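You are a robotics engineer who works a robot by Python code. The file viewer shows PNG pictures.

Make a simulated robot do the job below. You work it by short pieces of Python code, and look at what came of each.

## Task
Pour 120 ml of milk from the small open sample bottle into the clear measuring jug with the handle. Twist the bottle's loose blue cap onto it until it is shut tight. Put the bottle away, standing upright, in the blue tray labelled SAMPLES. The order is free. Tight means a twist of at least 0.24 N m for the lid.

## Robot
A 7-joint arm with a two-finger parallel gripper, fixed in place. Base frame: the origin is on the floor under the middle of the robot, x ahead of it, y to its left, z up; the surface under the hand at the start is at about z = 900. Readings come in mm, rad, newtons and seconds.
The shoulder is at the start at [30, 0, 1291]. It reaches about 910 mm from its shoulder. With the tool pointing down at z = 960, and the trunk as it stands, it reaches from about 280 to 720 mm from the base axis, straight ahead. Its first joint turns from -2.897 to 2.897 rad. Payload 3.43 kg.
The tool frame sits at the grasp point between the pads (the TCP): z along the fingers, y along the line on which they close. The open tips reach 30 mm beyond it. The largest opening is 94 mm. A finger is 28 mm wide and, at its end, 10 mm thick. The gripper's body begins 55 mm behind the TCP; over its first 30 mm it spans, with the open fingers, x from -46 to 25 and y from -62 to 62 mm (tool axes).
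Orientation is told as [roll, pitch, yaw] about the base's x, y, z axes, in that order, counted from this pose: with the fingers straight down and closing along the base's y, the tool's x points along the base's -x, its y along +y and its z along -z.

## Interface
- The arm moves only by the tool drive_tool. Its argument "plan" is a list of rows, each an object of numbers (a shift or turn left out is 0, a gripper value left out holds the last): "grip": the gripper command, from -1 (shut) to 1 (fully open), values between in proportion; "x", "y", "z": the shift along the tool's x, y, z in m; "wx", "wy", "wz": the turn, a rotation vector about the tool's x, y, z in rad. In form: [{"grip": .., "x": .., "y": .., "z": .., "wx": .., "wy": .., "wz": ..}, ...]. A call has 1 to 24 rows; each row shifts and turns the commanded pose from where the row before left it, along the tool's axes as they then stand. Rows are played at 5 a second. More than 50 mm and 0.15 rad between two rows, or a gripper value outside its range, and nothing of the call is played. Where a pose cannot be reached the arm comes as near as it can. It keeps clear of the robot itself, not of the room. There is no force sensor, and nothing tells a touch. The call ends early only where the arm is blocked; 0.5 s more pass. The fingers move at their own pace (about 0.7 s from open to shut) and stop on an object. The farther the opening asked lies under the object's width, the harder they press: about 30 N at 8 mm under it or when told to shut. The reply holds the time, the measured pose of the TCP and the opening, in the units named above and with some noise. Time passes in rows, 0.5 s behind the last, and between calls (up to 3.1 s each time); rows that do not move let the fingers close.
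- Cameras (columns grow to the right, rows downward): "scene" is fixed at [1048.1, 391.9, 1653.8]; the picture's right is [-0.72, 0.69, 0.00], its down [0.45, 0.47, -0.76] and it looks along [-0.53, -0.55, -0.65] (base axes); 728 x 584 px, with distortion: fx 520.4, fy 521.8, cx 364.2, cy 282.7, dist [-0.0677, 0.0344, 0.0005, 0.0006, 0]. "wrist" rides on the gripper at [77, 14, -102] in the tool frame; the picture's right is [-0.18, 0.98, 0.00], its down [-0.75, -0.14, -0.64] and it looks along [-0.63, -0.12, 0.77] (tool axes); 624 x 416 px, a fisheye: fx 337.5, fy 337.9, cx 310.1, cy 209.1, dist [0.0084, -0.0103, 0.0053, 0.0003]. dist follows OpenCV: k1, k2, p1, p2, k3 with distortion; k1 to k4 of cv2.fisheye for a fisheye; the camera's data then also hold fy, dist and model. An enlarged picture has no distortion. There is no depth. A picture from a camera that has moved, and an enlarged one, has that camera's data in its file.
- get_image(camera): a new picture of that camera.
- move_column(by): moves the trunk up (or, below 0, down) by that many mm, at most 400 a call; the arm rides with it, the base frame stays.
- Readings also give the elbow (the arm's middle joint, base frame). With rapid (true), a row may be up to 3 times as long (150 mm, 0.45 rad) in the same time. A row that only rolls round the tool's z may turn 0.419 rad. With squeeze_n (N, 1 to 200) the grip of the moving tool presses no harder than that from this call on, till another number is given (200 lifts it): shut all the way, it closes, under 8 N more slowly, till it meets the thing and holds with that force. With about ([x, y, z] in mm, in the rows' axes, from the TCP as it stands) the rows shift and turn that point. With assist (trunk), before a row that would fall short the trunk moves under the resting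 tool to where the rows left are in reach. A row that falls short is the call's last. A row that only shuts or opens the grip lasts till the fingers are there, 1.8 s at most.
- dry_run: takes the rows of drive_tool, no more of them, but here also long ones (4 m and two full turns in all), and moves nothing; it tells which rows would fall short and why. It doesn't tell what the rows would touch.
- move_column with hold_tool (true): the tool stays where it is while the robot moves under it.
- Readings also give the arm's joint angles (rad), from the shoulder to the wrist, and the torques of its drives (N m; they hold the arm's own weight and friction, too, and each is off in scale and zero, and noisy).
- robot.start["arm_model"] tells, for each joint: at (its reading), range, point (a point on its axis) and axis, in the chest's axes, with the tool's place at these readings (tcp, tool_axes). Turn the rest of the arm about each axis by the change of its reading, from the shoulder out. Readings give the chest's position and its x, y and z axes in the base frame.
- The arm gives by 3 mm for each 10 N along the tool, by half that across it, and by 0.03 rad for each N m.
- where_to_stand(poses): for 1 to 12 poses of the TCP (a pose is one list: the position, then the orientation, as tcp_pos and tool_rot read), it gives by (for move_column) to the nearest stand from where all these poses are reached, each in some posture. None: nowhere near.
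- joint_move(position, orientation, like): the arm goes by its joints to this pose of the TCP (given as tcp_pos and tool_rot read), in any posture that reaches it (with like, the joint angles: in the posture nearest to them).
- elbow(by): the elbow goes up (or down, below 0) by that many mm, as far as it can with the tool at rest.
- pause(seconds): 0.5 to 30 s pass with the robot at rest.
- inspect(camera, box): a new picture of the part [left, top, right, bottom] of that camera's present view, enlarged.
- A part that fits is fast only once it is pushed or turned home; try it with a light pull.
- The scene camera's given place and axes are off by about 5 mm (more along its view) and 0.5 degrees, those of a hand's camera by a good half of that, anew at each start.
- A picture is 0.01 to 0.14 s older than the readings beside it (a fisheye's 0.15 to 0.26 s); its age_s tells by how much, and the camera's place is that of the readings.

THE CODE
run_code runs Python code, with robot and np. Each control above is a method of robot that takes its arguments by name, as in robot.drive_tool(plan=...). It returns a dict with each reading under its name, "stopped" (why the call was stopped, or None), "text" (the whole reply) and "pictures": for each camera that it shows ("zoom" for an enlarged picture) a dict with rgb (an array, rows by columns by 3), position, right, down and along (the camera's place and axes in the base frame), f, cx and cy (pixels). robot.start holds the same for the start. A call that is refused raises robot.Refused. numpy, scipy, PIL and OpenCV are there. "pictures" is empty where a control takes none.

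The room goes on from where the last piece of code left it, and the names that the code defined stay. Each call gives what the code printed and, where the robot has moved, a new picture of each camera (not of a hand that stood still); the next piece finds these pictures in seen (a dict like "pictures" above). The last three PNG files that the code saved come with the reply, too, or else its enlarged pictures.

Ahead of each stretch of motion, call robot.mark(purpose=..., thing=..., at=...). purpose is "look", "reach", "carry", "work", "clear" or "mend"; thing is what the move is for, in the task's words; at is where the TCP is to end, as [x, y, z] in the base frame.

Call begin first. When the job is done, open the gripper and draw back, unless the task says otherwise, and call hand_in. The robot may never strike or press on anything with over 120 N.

Request:
begin()

```text
The code runs in /workdir/runs/start0.
t: 0.0
tcp_pos: [507.0, 25.1, 1279.4]
tool_rot: [-0.001, 0.0, 0.0]
finger_gap: 93.9
joint angles: [0.007, 0.37, 0.075, 1.714, -0.031, 1.059, 0.079]
joint torques: [0.88, -16.93, -0.42, -9.21, -0.1, -0.37, 0.01]
elbow: [192.6, 2.8, 1614.2]
trunk travel left (down, up): [-300.0, 290.0]
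chest position: [-0.3, 0.6, 1289.0]
chest axes: [[1.0, 0.0, -0.0002], [0.0, 1.0, 0.0], [0.0002, 0.0, 1.0]]
at 0 s; pictures: scene, wrist
```

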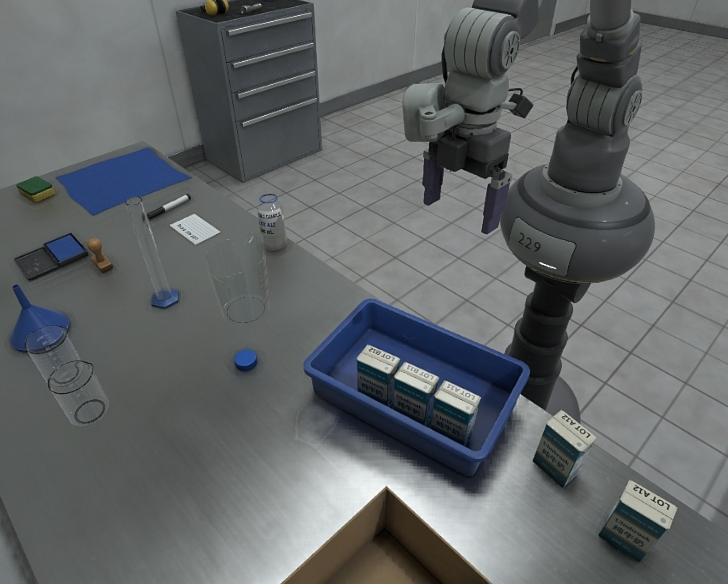

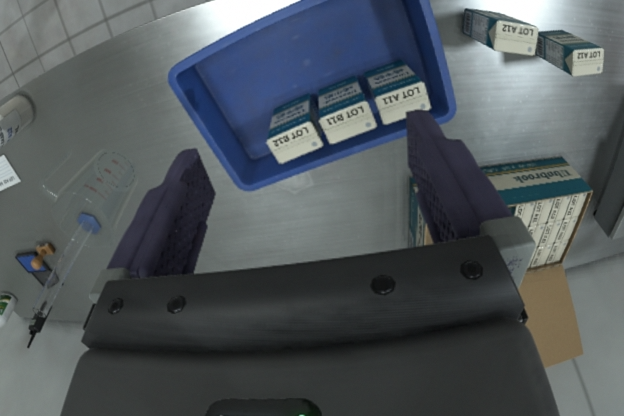

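```python
import os, json
print(robot.start.keys())
for k,v in robot.start.items():
    if k!='pictures': print(k, v)
for k,p in robot.start['pictures'].items():
    print(k,{a:b for a,b in p.items() if a!='rgb'})
z1=robot.inspect(camera='scene', box=[190,180,330,335])
print({a:b for a,b in z1['pictures']['zoom'].items() if a!='rgb'}, z1['pictures']['zoom']['rgb'].shape)
z2=robot.inspect(camera='scene', box=[0,270,170,440])
z3=robot.inspect(camera='scene', box=[290,280,550,490])
```

```text
dict_keys(['stopped', 'text', 't', 'tcp_pos', 'tool_rot', 'finger_gap', 'joint angles', 'joint torques', 'elbow', 'trunk travel left (down, up)', 'chest position', 'chest axes', 'pictures', 'arm_model'])
stopped None
text t: 0.0
tcp_pos: [507.0, 25.1, 1279.4]
tool_rot: [-0.001, 0.0, 0.0]
finger_gap: 93.9
joint angles: [0.007, 0.37, 0.075, 1.714, -0.031, 1.059, 0.079]
joint torques: [0.88, -16.93, -0.42, -9.21, -0.1, -0.37, 0.01]
elbow: [192.6, 2.8, 1614.2]
trunk travel left (down, up): [-300.0, 290.0]
chest position: [-0.3, 0.6, 1289.0]
chest axes: [[1.0, 0.0, -0.0002], [0.0, 1.0, 0.0], [0.0002, 0.0, 1.0]]
t 0.0
tcp_pos [507.0, 25.1, 1279.4]
tool_rot [-0.001, 0.0, 0.0]
finger_gap 93.9
joint angles [0.007, 0.37, 0.075, 1.714, -0.031, 1.059, 0.079]
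joint torques [0.88, -16.93, -0.42, -9.21, -0.1, -0.37, 0.01]
elbow [192.6, 2.8, 1614.2]
trunk travel left (down, up) [-300.0, 290.0]
chest position [-0.3, 0.6, 1289.0]
chest axes [[1.0, 0.0, -0.0002], [0.0, 1.0, 0.0], [0.0002, 0.0, 1.0]]
arm_model {'at': [0.00646, 0.36984, 0.07418, 1.71409, -0.03089, 1.05872, 0.07784], 'range': [[-2.86234, 2.86234], [-1.46608, 2.05949], [-2.56563, 2.56563], [0.03491, 2.56563], [-2.86234, 2.86234], [-2.00713, 2.00713], [-3.00197, 3.00197]], 'point': [[29.7, 0.0, -165.4], [29.7, 0.0, 0.2], [69.2, -0.3, 102.1], [196.1, 1.7, 326.1], [308.0, 9.2, 306.2], [506.6, 24.7, 194.3], [506.6, 24.7, 124.3]], 'axis': [[0.0002, 0.0, -1.0], [0.0065, 1.0, 0.0], [0.3613, -0.0024, 0.9324], [-0.0626, 0.9977, 0.0268], [0.8692, 0.0677, -0.4898], [-0.0777, 0.997, -0.0001], [0.0002, -0.0001, -1.0]], 'slides': [False, False, False, False, False, False, False], 'tcp': [506.6, 24.7, -10.7], 'tool_axes': [[-1.0, 0.0, -0.0002], [0.0, 1.0, -0.0001], [0.0002, -0.0001, -1.0]]}
scene {'position': array([1048.1,  391.9, 1653.8]), 'right': array([-0.7227,  0.6911,  0.    ]), 'down': array([ 0.4459,  0.4663, -0.7641]), 'along': array([-0.5281, -0.5522, -0.6451]), 'f': 520.4, 'cx': 364.2, 'cy': 282.7, 'fy': 521.8, 'dist': array([-0.0677,  0.0344,  0.0005,  0.0006,  0.    ]), 'model': 'radial', 'age_s': 0.018}
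wrist {'position': array([ 430.3,   40.2, 1380.6]), 'right': array([ 0.1832,  0.9831, -0.0012]), 'down': array([ 0.7538, -0.1397,  0.6419]), 'along': array([ 0.6309, -0.1185, -0.7667]), 'f': 337.5, 'cx': 310.1, 'cy': 209.1, 'fy': 337.9, 'dist': array([ 0.0084, -0.0103,  0.0053,  0.0003]), 'model': 'fisheye', 'age_s': 0.225}
{'position': array([1048.1,  391.9, 1653.8]), 'right': array([-0.7227,  0.6911,  0.    ]), 'down': array([ 0.4459,  0.4663, -0.7641]), 'along': array([-0.5281, -0.5522, -0.6451]), 'f': 1937.4, 'cx': 755.3, 'cy': 385.4, 'age_s': 0.018} (581, 728, 3)
at 0 s; pictures: 002_zoom.png, 003_zoom.png, 004_zoom.png
```

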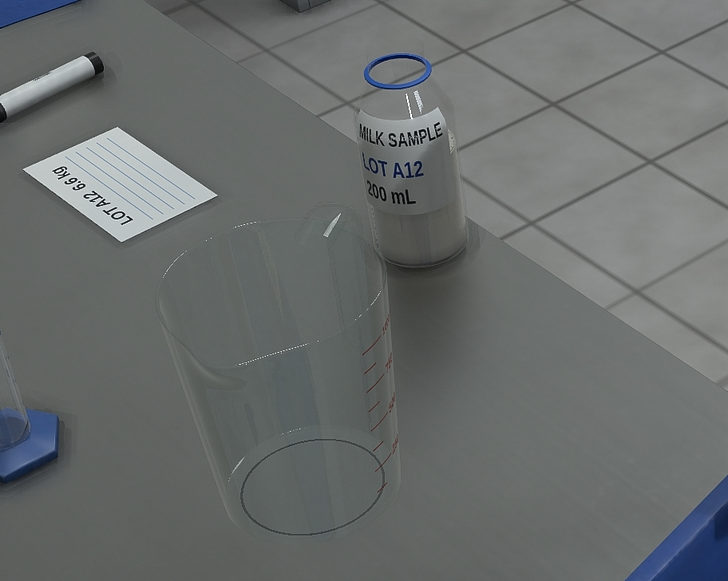

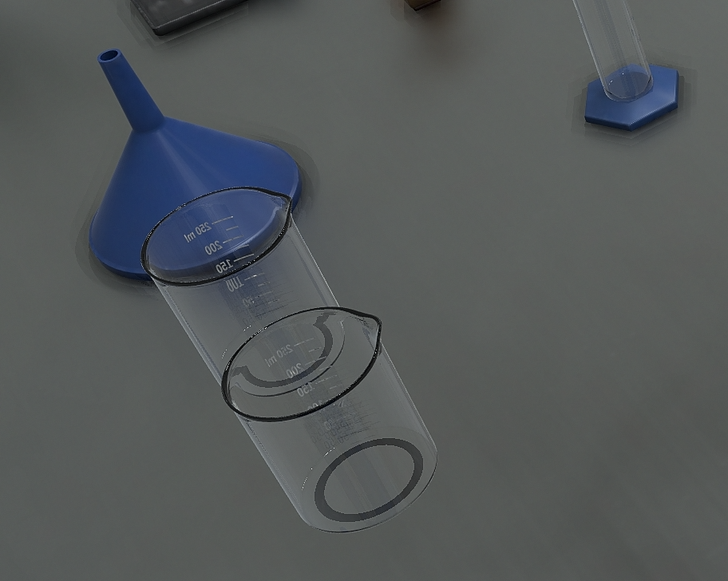

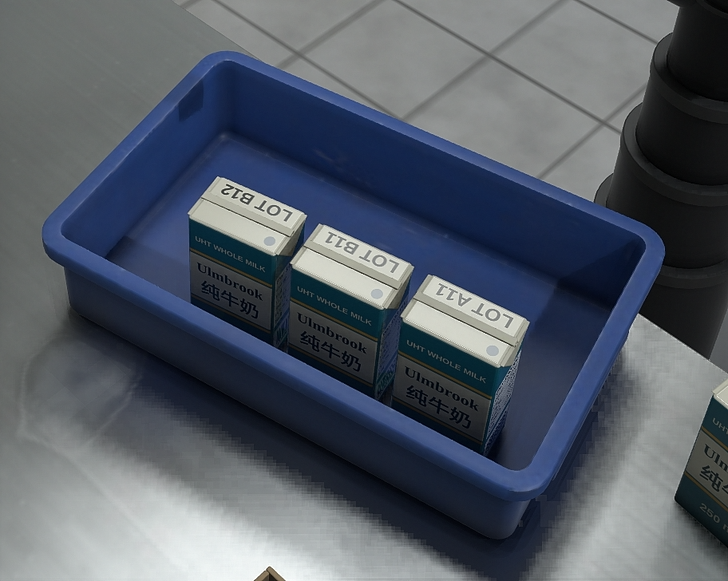

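```python
from PIL import Image
import cv2
def zoom(cam, box, name=None):
    r=robot.inspect(camera=cam, box=box); p=r['pictures']['zoom']
    return p
zb=zoom('scene',[235,185,310,260])
zj=zoom('scene',[190,220,300,330])
zc=zoom('scene',[215,335,275,385])
for z in (zb,zj,zc): print({a:b for a,b in z.items() if a!='rgb'}, z['rgb'].shape)
```

```text
{'position': array([1048.1,  391.9, 1653.8]), 'right': array([-0.7227,  0.6911,  0.    ]), 'down': array([ 0.4459,  0.4663, -0.7641]), 'along': array([-0.5281, -0.5522, -0.6451]), 'f': 4004.6, 'cx': 1073.3, 'cy': 755.2, 'age_s': 0.018} (581, 728, 3)
{'position': array([1048.1,  391.9, 1653.8]), 'right': array([-0.7227,  0.6911,  0.    ]), 'down': array([ 0.4459,  0.4663, -0.7641]), 'along': array([-0.5281, -0.5522, -0.6451]), 'f': 2734.9, 'cx': 994.6, 'cy': 331.5, 'age_s': 0.018} (581, 728, 3)
{'position': array([1048.1,  391.9, 1653.8]), 'right': array([-0.7227,  0.6911,  0.    ]), 'down': array([ 0.4459,  0.4663, -0.7641]), 'along': array([-0.5281, -0.5522, -0.6451]), 'f': 5989.9, 'cx': 1744.7, 'cy': -602.0, 'age_s': 0.018} (581, 728, 3)
at 0 s; pictures: 005_zoom.png, 006_zoom.png, 007_zoom.png
```

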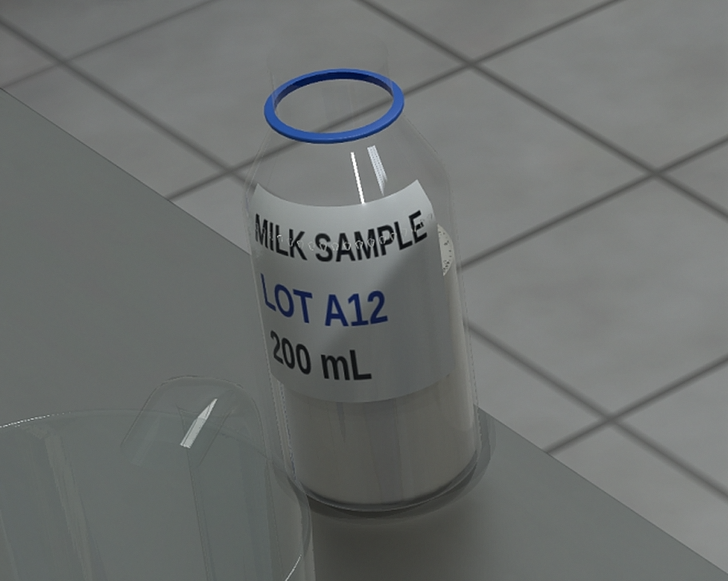

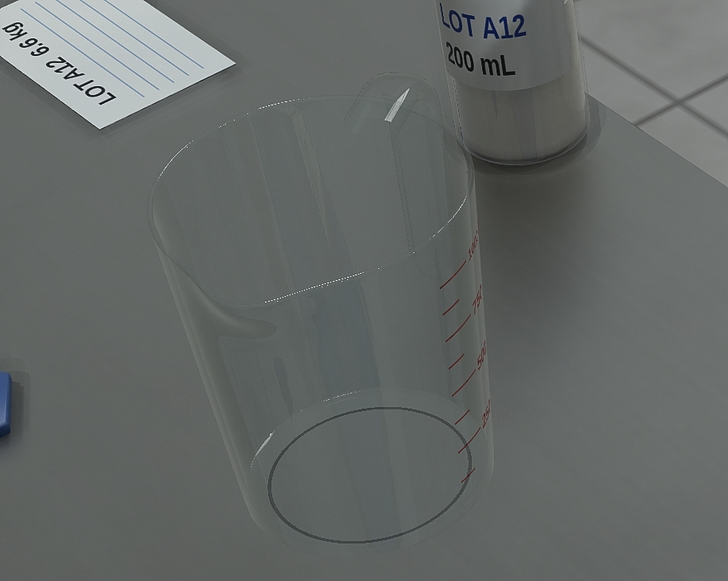

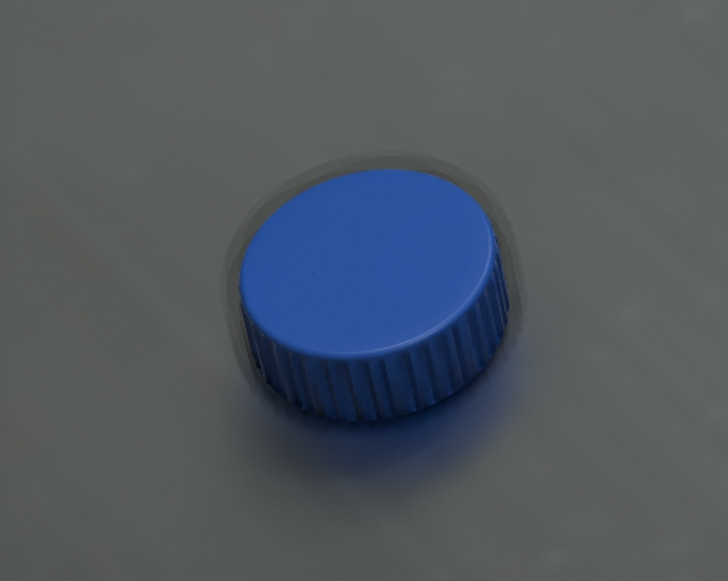

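```python
from scipy.spatial.transform import Rotation as Rot
from scipy.optimize import least_squares
def camR(p): 
    R=np.array([p['right'],p['down'],p['along']],float)
    U,S,Vt=np.linalg.svd(R); return U@Vt
def Kof(p): return np.array([[p['f'],0,p['cx']],[0,p.get('fy',p['f']),p['cy']],[0,0,1.]])
def ray(p,uv):
    uv=np.atleast_2d(np.array(uv,float))
    m=p.get('model')
    if m=='fisheye':
        n=cv2.fisheye.undistortPoints(uv.reshape(-1,1,2),Kof(p),np.array(p['dist'],float)).reshape(-1,2)
    elif m=='radial':
        n=cv2.undistortPoints(uv.reshape(-1,1,2),Kof(p),np.array(p['dist'],float)).reshape(-1,2)
    else:
        n=(uv-[p['cx'],p['cy']])/[p['f'],p.get('fy',p['f'])]
    d=np.c_[n,np.ones(len(n))]@camR(p)
    return d/np.linalg.norm(d,axis=1,keepdims=True)
def onz(p,uv,z):
    d=ray(p,uv); o=np.array(p['position'],float)
    t=(z-o[2])/d[:,2]; return o+d*t[:,None]
def proj(p,X):
    X=np.atleast_2d(np.array(X,float)); c=(X-np.array(p['position'],float))@camR(p).T
    m=p.get('model')
    if m=='fisheye':
        r=np.hypot(c[:,0],c[:,1]); th=np.arctan2(r,c[:,2]); k=p['dist']
        td=th*(1+k[0]*th**2+k[1]*th**4+k[2]*th**6+k[3]*th**8)
        n=c[:,:2]/np.maximum(r,1e-9)[:,None]*td[:,None]
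    elif m=='radial':
        return cv2.projectPoints(c.reshape(-1,1,3),np.zeros(3),np.zeros(3),Kof(p),np.array(p['dist'],float))[0].reshape(-1,2)
    else: n=c[:,:2]/c[:,2:]
    return n*[p['f'],p.get('fy',p['f'])]+[p['cx'],p['cy']]
def enh(rgb,lo=None,hi=None):
    a=rgb.astype(float)
    if lo is None: lo=np.percentile(a,1)
    if hi is None: hi=np.percentile(a,99)
    return np.clip((a-lo)/(hi-lo)*255,0,255).astype(np.uint8)
def save(a,name,s=1):
    if s!=1: a=cv2.resize(a,None,fx=s,fy=s,interpolation=cv2.INTER_CUBIC)
    Image.fromarray(a).save(name)
def clahe(rgb,c=4):
    l=cv2.cvtColor(rgb,cv2.COLOR_RGB2LAB); l[...,0]=cv2.createCLAHE(c,(6,6)).apply(l[...,0]); return cv2.cvtColor(l,cv2.COLOR_LAB2RGB)
save(enh(zb['rgb'],70,150),'b.png',1.5)
save(enh(zj['rgb'],65,120),'j.png',1.5)
zw=zoom('wrist',[0,70,160,260])
save(clahe(zw['rgb'],2),'w.png')
S0=robot.start['pictures']['scene']; W0=robot.start['pictures']['wrist']
```

```text
at 0 s; pictures: b.png, j.png, w.png
```

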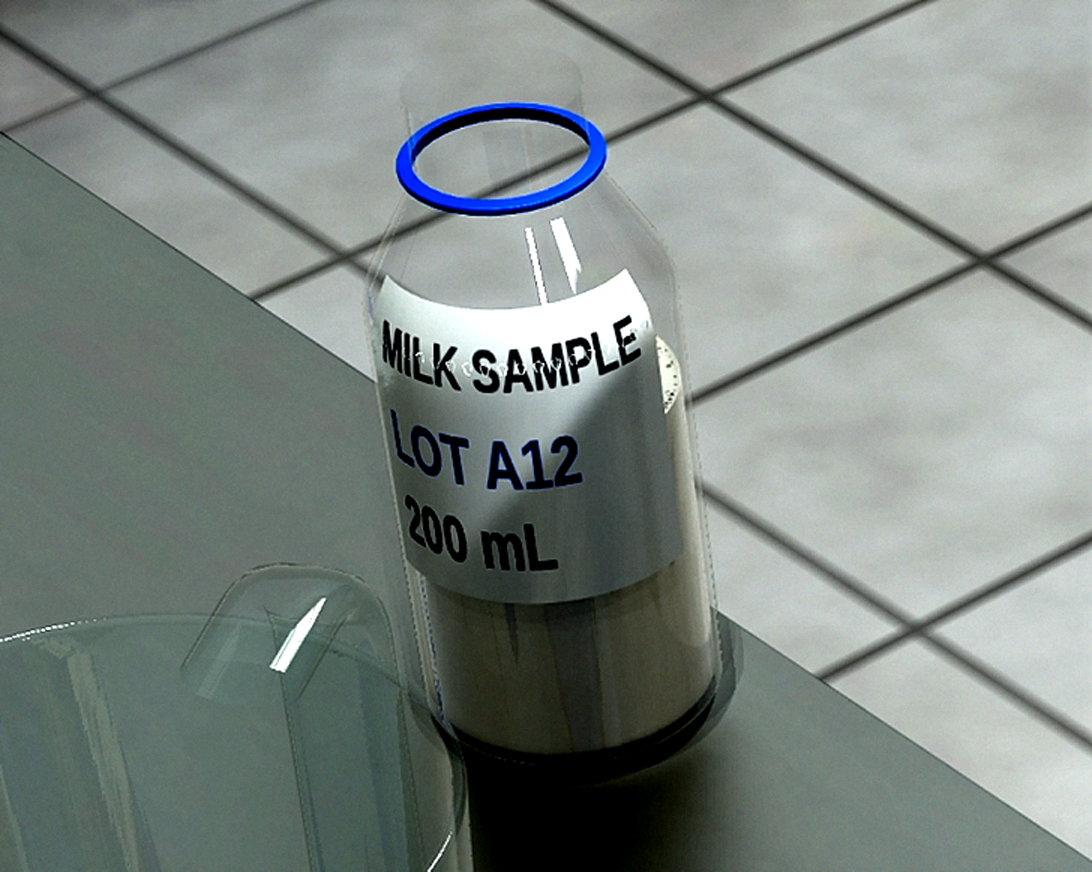

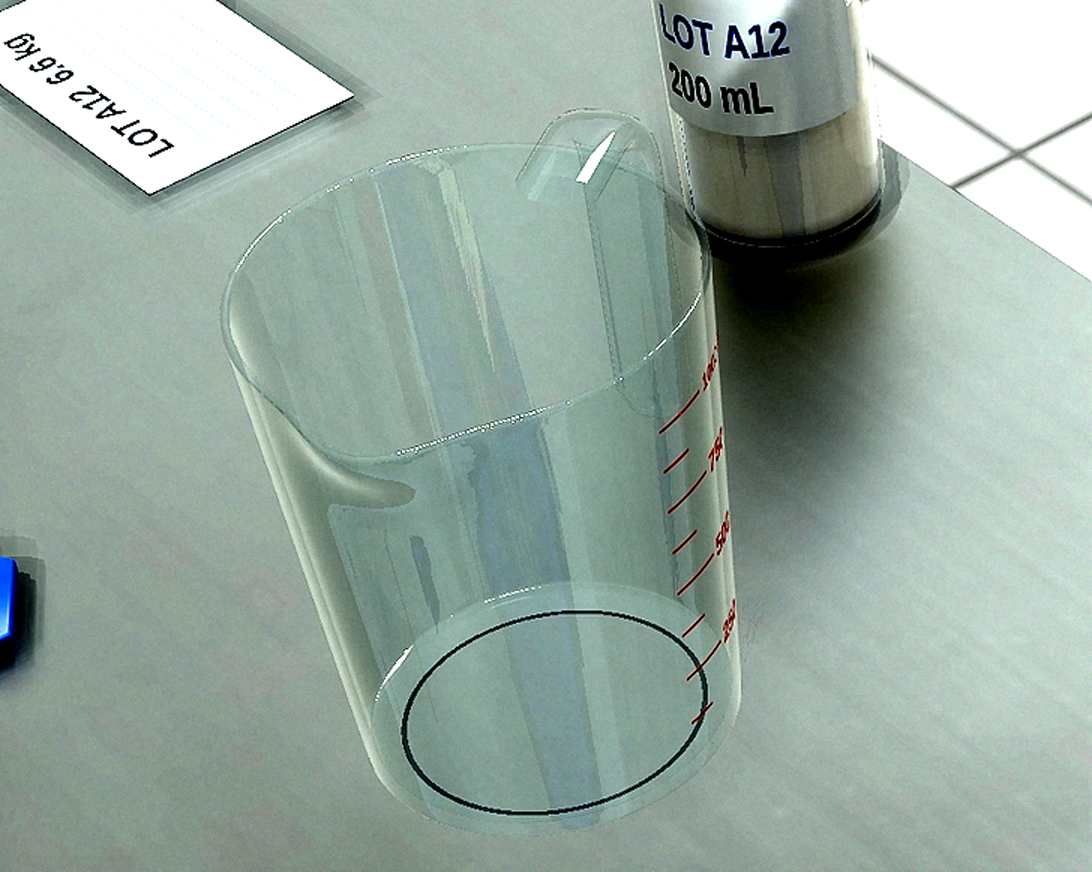

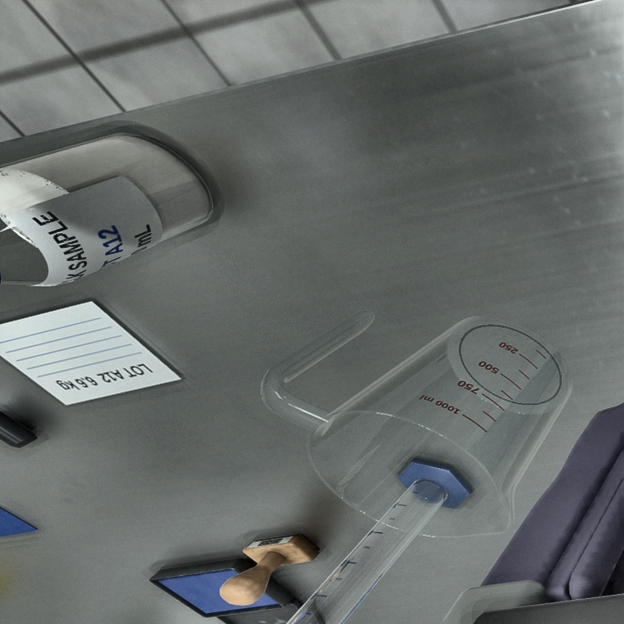

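```python
print({a:b for a,b in zw.items() if a!='rgb'}, zw['rgb'].shape)
def tri(*pu):
    A=np.zeros((3,3));b=np.zeros(3);L=[]
    for p,uv in pu:
        d=ray(p,uv)[0];o=np.array(p['position'],float);M=np.eye(3)-np.outer(d,d);A+=M;b+=M@o;L.append((M,o))
    X=np.linalg.solve(A,b)
    return X.round(1),[round(float(np.linalg.norm(M@(X-o))),1) for M,o in L]
Z1=z1['pictures']['zoom'];Z3=z3['pictures']['zoom']
# card corners
for a in [(22,169),(122,242),(218,197),(116,126)]: print('scene card',onz(Z1,a,900).round(1))
for a in [(91,301),(184,379),(67,404)]: print('wrist card',onz(zw,a,900).round(1))
print('jug base', onz(zj,(370,475),900), onz(zw,(511,365),900), tri((zj,(370,475)),(zw,(511,365))))
print('cap', onz(zc,(368,264),915))
print('bottle', onz(zb,(385,465),900))
```

```text
{'position': array([ 430.3,   40.2, 1380.6]), 'right': array([ 0.1832,  0.9831, -0.0012]), 'down': array([ 0.7538, -0.1397,  0.6419]), 'along': array([ 0.6309, -0.1185, -0.7667]), 'f': 655.7, 'cx': 937.9, 'cy': 451.1, 'age_s': 0.225} (624, 624, 3)
scene card [[ 638.3 -774.1  900. ]]
scene card [[ 632.1 -648.9  900. ]]
scene card [[ 558.2 -650.3  900. ]]
scene card [[ 563.  -778.3  900. ]]
wrist card [[ 547.1 -674.4  900. ]]
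wrist card [[ 624.3 -668.9  900. ]]
wrist card [[ 627.8 -797.6  900. ]]
jug base [[ 674.4751879  -362.29972716  900.        ]] [[ 663.55904065 -378.19714397  900.        ]] (array([ 667.2, -381.8,  887.9]), [5.3, 5.3])
cap [[ 757.19959657 -237.43660784  915.        ]]
bottle [[ 490.60454007 -508.91914709  900.        ]]
at 0 s; pictures: none, as the robot has not moved
```

```python
print(tri((Z1,(218,197)),(zw,(91,301))), tri((Z1,(122,242)),(zw,(184,379))), tri((Z1,(22,169)),(zw,(67,404))))
zt=zoom('wrist',[160,0,470,200]); save(zt['rgb'],'t.png',1.5)
zt2=zoom('wrist',[440,0,624,130]); save(zt2['rgb'],'t2.png',1.5)
zs2=zoom('scene',[520,395,700,575]); save(zs2['rgb'],'s2.png',1.5)
```

```text
(array([ 548.3, -674.4,  891.4]), [7.2, 7.2]) (array([ 625.4, -668.2,  893.3]), [5.9, 5.9]) (array([ 629.8, -799.6,  891.3]), [6.6, 6.6])
at 0 s; pictures: t.png, t2.png, s2.png
```

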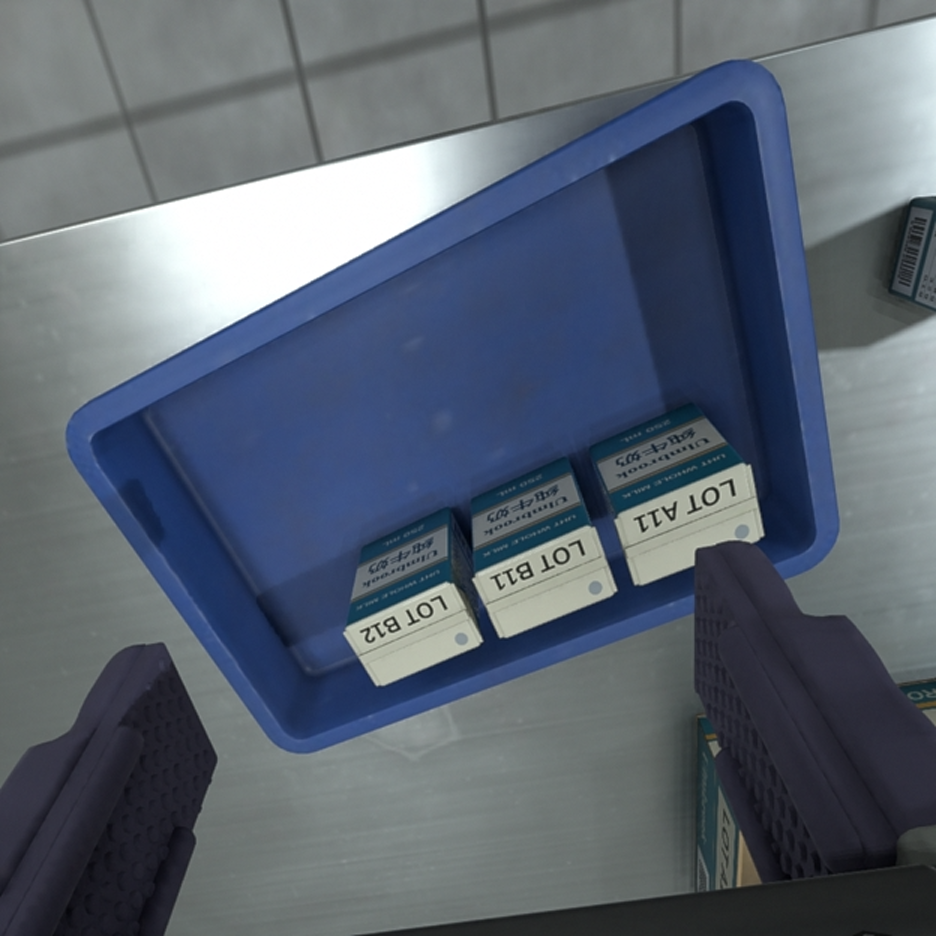

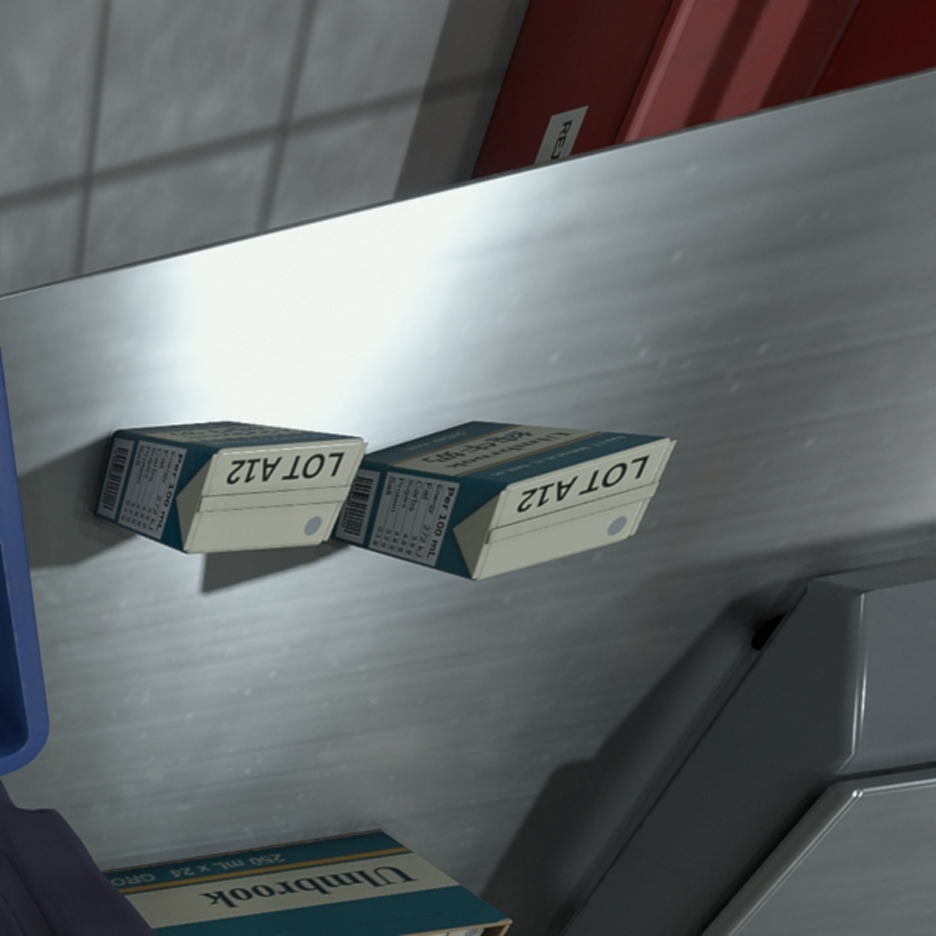

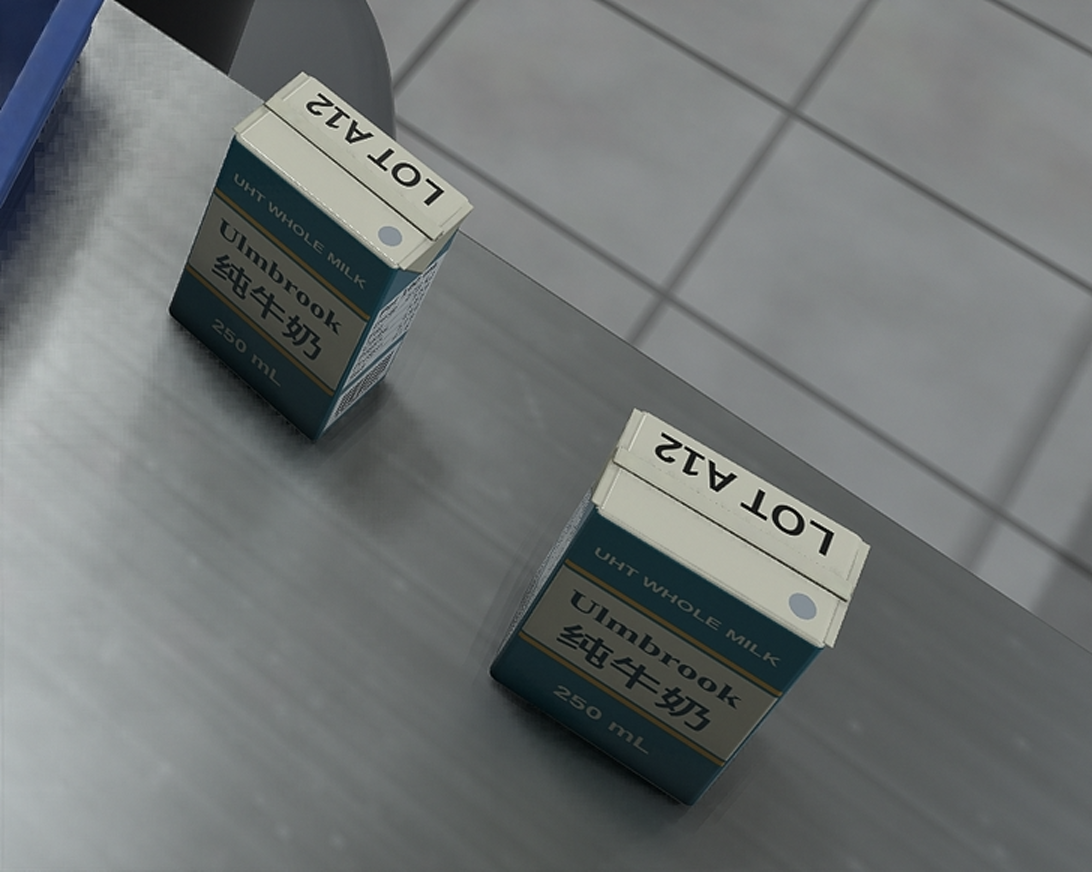

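```python
pts=[((Z3,(270,241)),(zt,(461/1.5,639/1.5))),((Z3,(377,293)),(zt,(596/1.5,587/1.5))),((Z3,(492,350)),(zt,(742/1.5,532/1.5))),
((zs2,(390/1.5,236/1.5)),(zt2,(313/1.5,525/1.5))),((zs2,(803/1.5,606/1.5)),(zt2,(617/1.5,526/1.5)))]
for a,b in pts: print(tri(a,b))
R0=np.diag([-1.,1,-1])
def toolR(rpy): return Rot.from_euler('xyz',rpy).as_matrix()@R0
zg=zoom('scene',[395,110,535,245])
def draw(p,P,img=None,col=(255,0,0),s=1.5,r=2):
    if img is None: img=cv2.resize(p['rgb'],None,fx=s,fy=s,interpolation=cv2.INTER_CUBIC)
    for u in proj(p,P): 
        if np.all(np.abs(u)<1e5): cv2.circle(img,(int(round((u[0]+.5)*s-.5)),int(round((u[1]+.5)*s-.5))),r,col,-1)
    return img
tcp=np.array(robot.start['tcp_pos']);Rt=toolR(robot.start['tool_rot'])
fp=np.array([[x,sg*y,30] for x in(-14,14) for y in (47,57) for sg in(-1,1)])
img=draw(zg,tcp+fp@Rt.T); save(enh(img),'g.png')
img=draw(zt,tcp+fp@Rt.T); save(enh(img),'g2.png')
```

```text
(array([ 636.7,   10.1, 1000.3]), [3.7, 3.7])
(array([ 620.4,   81.1, 1000.6]), [2.9, 2.9])
(array([ 604.8,  151.7, 1000.8]), [2.7, 2.7])
(array([537.5, 304.2, 996.7]), [2.3, 2.3])
(array([562.5, 438.1, 998. ]), [2.6, 2.6])
at 0 s; pictures: g.png, g2.png
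```

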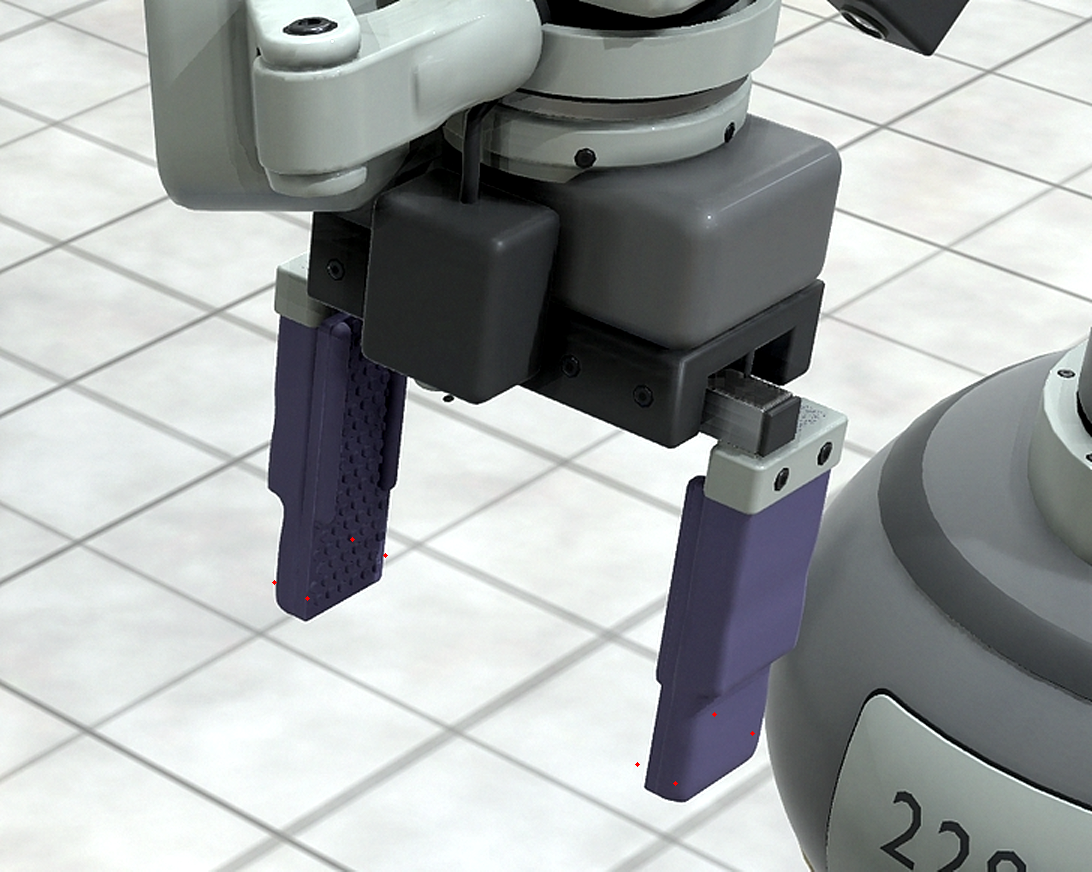

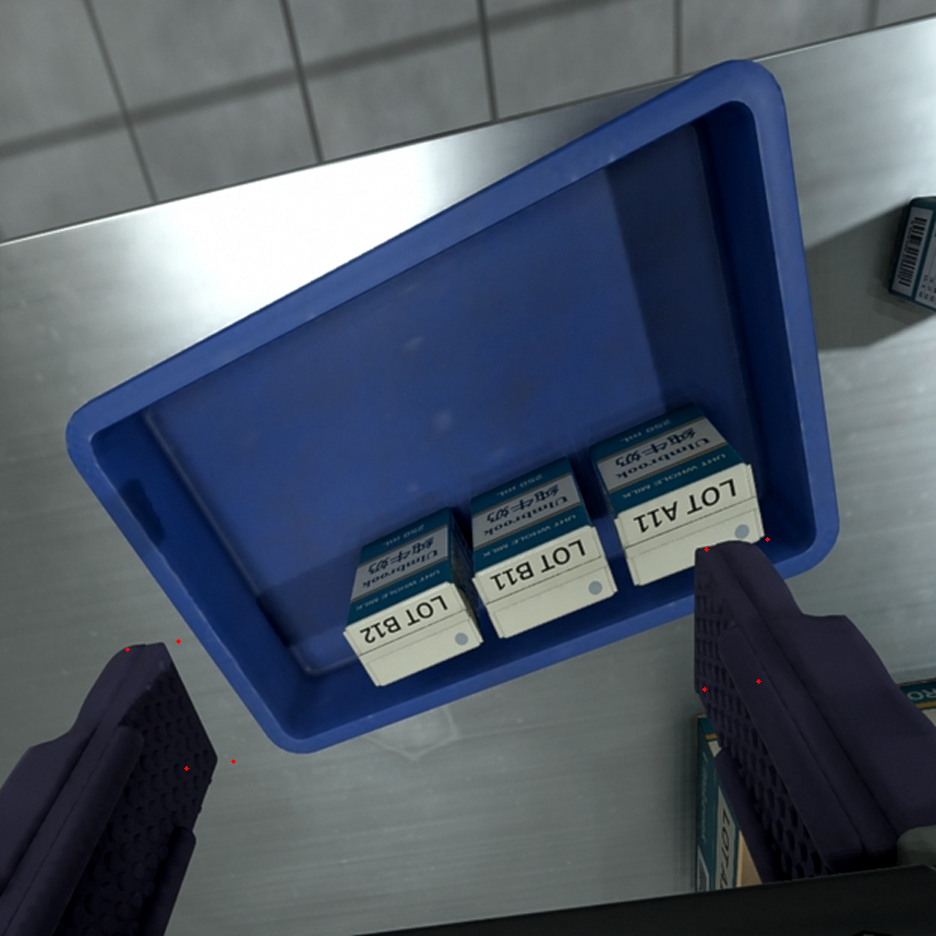

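```python
SC=np.zeros(6); WC=np.zeros(6)   # corrections in the camera's own frame: rotvec, shift
def corr(p,c):
    R=camR(p); q=dict(p)
    R2=Rot.from_rotvec(c[:3]).as_matrix()@R
    q['right'],q['down'],q['along']=R2
    q['position']=np.array(p['position'],float)+R.T@c[3:]
    return q
def isscene(p): return np.linalg.norm(np.array(p['position'])-[1048.1,391.9,1653.8])<0.5
def C(p,sc=None,wc=None):
    return corr(p,(SC if sc is None else sc) if isscene(p) else (WC if wc is None else wc))
# tie points: list of (obs list, z prior or None, sigma px)
ties=[([a,b],None) for a,b in pts]
ties+=[([(Z1,(218,197)),(zw,(91,301))],900.3),([(Z1,(122,242)),(zw,(184,379))],900.3),([(Z1,(22,169)),(zw,(67,404))],900.3),([(zj,(370,475)),(zw,(511,365))],901)]
def T(v): return tcp+Rt@np.array(v,float)
known=[(zg,(307/1.5,620/1.5),T([-14,-47,30])),(zg,(382/1.5,580/1.5),T([14,-47,30])),(zg,(645/1.5,790/1.5),T([-14,47,30])),
(zt,(163/1.5,643/1.5),T([14,-47,30])),(zt,(217/1.5,760/1.5),T([-14,-47,30])),(zt,(697/1.5,549/1.5),T([14,47,30])),(zt,(695/1.5,690/1.5),T([-14,47,30]))]
def lineres(p,uv,X):
    d=ray(p,uv)[0]; v=X-p['position']; return v-d*(v@d), np.linalg.norm(v)
def bundle(ties,known,zsig=3,verbose=True):
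    X0=np.array([tri(*[(C(p),u) for p,u in o])[0] for o,z in ties])
    def f(x):
        sc,wc,dz=x[:6],x[6:12],x[12]; X=x[13:].reshape(-1,3); r=[]
        r+=list(sc[:3]/np.radians(.5))+list(sc[3:]/[5,5,8])+list(wc[:3]/np.radians(.3))+list(wc[3:]/3)+[dz/zsig]
        for (o,z),Xi in zip(ties,X):
            for p,u in o:
                e,D=lineres(C(p,sc,wc),u,Xi); r+=list(e/(0.3+D*1.2/p['f']))
            if z is not None: r.append((Xi[2]-z-dz)/0.7)
        for p,u,Xk in known:
            e,D=lineres(C(p,sc,wc),u,Xk); r+=list(e/0.8)
        return np.array(r)
    s=least_squares(f,np.r_[SC,WC,0,X0.ravel()],x_scale=np.r_[[.01]*3,[5]*3,[.01]*3,[5]*3,3,[5]*X0.size])
    if verbose:
        print('cost',s.cost,'sc',np.degrees(s.x[:3]).round(2),s.x[3:6].round(1),'wc',np.degrees(s.x[6:9]).round(2),s.x[9:12].round(1),'dz',s.x[12].round(1))
        print(s.x[13:].reshape(-1,3).round(1))
        cov=np.linalg.inv(s.jac.T@s.jac); print('sd',np.sqrt(np.diag(cov))[12:].round(1))
    return s
s=bundle(ties,known)
SC,WC=s.x[:6],s.x[6:12]
zh=zoom('scene',[380,0,570,240]); save(enh(zh['rgb']),'h.png',1.5)
```

```text
cost 5.391347529746294 sc [-0.29  0.01 -0.12] [ 1.  -3.3  9.7] wc [-0.07 -0.17 -0.14] [ 1.7 -0.2  1.1] dz -0.2
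[[ 633.4   11.  1009.7]
 [ 617.5   80.4 1010.2]
 [ 602.1  149.4 1010.5]
 [ 536.3  298.6 1006.7]
 [ 560.8  430.1 1007.4]
 [ 546.5 -663.2  900.2]
 [ 621.7 -659.9  900.3]
 [ 626.7 -787.2  900.2]
 [ 664.1 -372.1  900.6]]
sd [2.5 1.6 1.5 2.3 1.6 1.4 2.4 1.6 1.5 2.5 1.9 2.1 3.  2.3 3.  3.4 3.1 5.9
 2.6 3.  6.  2.6 3.4 7.2 2.6 2.4 3.6 2.5]
at 0 s; pictures: h.png
```

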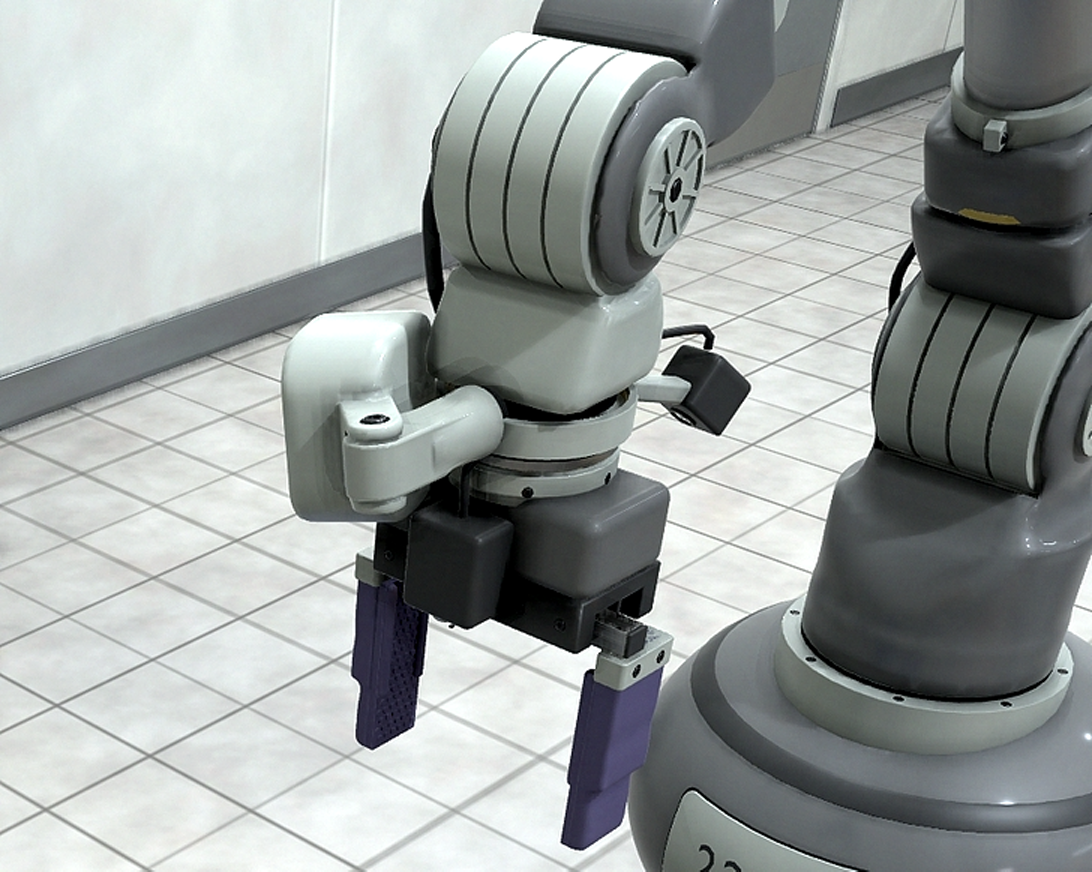

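```python
def circfit(P):
    P=np.array(P)[:,:2]; A=np.c_[2*P,np.ones(len(P))]; c=np.linalg.lstsq(A,(P**2).sum(1),rcond=None)[0]
    r=np.sqrt(c[2]+c[0]**2+c[1]**2); return c[:2].round(1),round(r,2),round(np.std(np.linalg.norm(P-c[:2],axis=1)),2)
def circ(c,r,z,n=60):
    a=np.linspace(0,2*np.pi,n,endpoint=False); return np.c_[c[0]+r*np.cos(a),c[1]+r*np.sin(a),np.full(n,z)]
# cap
capb=[(262,378),(300,408),(350,421),(400,416),(450,394),(490,357),(508,320)]
print('cap base',circfit(onz(C(zc),capb,900)))
capt=[(240,290),(255,235),(310,187),(390,169),(460,186),(497,240),(475,305),(420,343),(345,359),(275,342)]
for z in (912,914,916,918,920): print(z,circfit(onz(C(zc),capt,z)))
# jug
jb=np.array([(403,730),(430,665),(500,625),(580,611),(660,628),(706,690),(680,755),(610,800),(530,814),(440,790)])/1.5
print('jug ring',circfit(onz(C(zj),jb,900.5)))
jr=np.array([(222,320),(240,255),(300,200),(380,164),(470,146),(570,146),(660,176),(710,250),(695,310),(650,358),(600,388),(250,385)])/1.5
for z in (1030,1040,1050,1060): print('rim',z,circfit(onz(C(zj),jr,z)))
jw=[(309,450),(320,420),(360,410),(420,423),(470,452),(320,478),(360,509),(400,525)]
for z in (1030,1040,1050,1060): print('rim w',z,circfit(onz(C(zw),jw,z)))
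# bottle
bb=np.array([(445,735),(500,768),(570,780),(640,768),(700,730),(722,690)])/1.5
print('bottle base',circfit(onz(C(zb),bb,901)))
br=np.array([(396,168),(420,128),(470,107),(520,102),(580,118),(606,150),(590,183),(540,207),(480,213),(420,199)])/1.5
for z in (1000,1010,1020,1030): print('ring',z,circfit(onz(C(zb),br,z)))
```

```text
cap base (array([ 747.4, -247.5]), np.float64(20.87), np.float64(0.14))
912 (array([ 746.1, -249.6]), np.float64(20.83), np.float64(0.12))
914 (array([ 746.9, -247.9]), np.float64(20.78), np.float64(0.12))
916 (array([ 747.7, -246.1]), np.float64(20.72), np.float64(0.12))
918 (array([ 748.5, -244.4]), np.float64(20.66), np.float64(0.12))
920 (array([ 749.3, -242.7]), np.float64(20.61), np.float64(0.12))
jug ring (array([ 663.8, -373. ]), np.float64(40.21), np.float64(0.38))
rim 1030 (array([ 655.2, -391.1]), np.float64(60.56), np.float64(0.55))
rim 1040 (array([ 661.5, -378.6]), np.float64(59.58), np.float64(0.55))
rim 1050 (array([ 667.7, -366.1]), np.float64(58.6), np.float64(0.54))
rim 1060 (array([ 673.9, -353.5]), np.float64(57.63), np.float64(0.53))
rim w 1030 (array([ 671.3, -389.8]), np.float64(59.82), np.float64(1.12))
rim w 1040 (array([ 664.4, -377.5]), np.float64(58.11), np.float64(1.09))
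rim w 1050 (array([ 657.6, -365.1]), np.float64(56.4), np.float64(1.05))
rim w 1060 (array([ 650.7, -352.8]), np.float64(54.69), np.float64(1.02))
bottle base (array([ 479.1, -519.2]), np.float64(29.93), np.float64(0.42))
ring 1000 (array([ 450.2, -568. ]), np.float64(22.28), np.float64(0.41))
ring 1010 (array([ 459.3, -553.3]), np.float64(21.94), np.float64(0.41))
ring 1020 (array([ 468.4, -538.7]), np.float64(21.59), np.float64(0.4))
ring 1030 (array([ 477.5, -524. ]), np.float64(21.25), np.float64(0.4))
at 0 s; pictures: none, as the robot has not moved
```

```python
def avgzoom(cam,box,n=6):
    ps=[zoom(cam,box) for i in range(n)]
    p=dict(ps[0]); p['rgbf']=np.mean([q['rgb'].astype(float) for q in ps],0); p['rgb']=p['rgbf'].round().astype(np.uint8); return p
zn=avgzoom('scene',[248,186,292,226],4)
save(enh(zn['rgbf'],95,150),'n.png',1.5)
zn2=avgzoom('scene',[255,215,300,258],4)
save(enh(zn2['rgbf'],40,140),'n2.png',1.5)
zw2=avgzoom('wrist',[0,85,45,150],4)
save(enh(zw2['rgbf']),'n3.png',1.5)
print(zn['f'],zw2['f'])
```

```text
7490.6 1590.7
at 0 s; pictures: n.png, n2.png, n3.png
```

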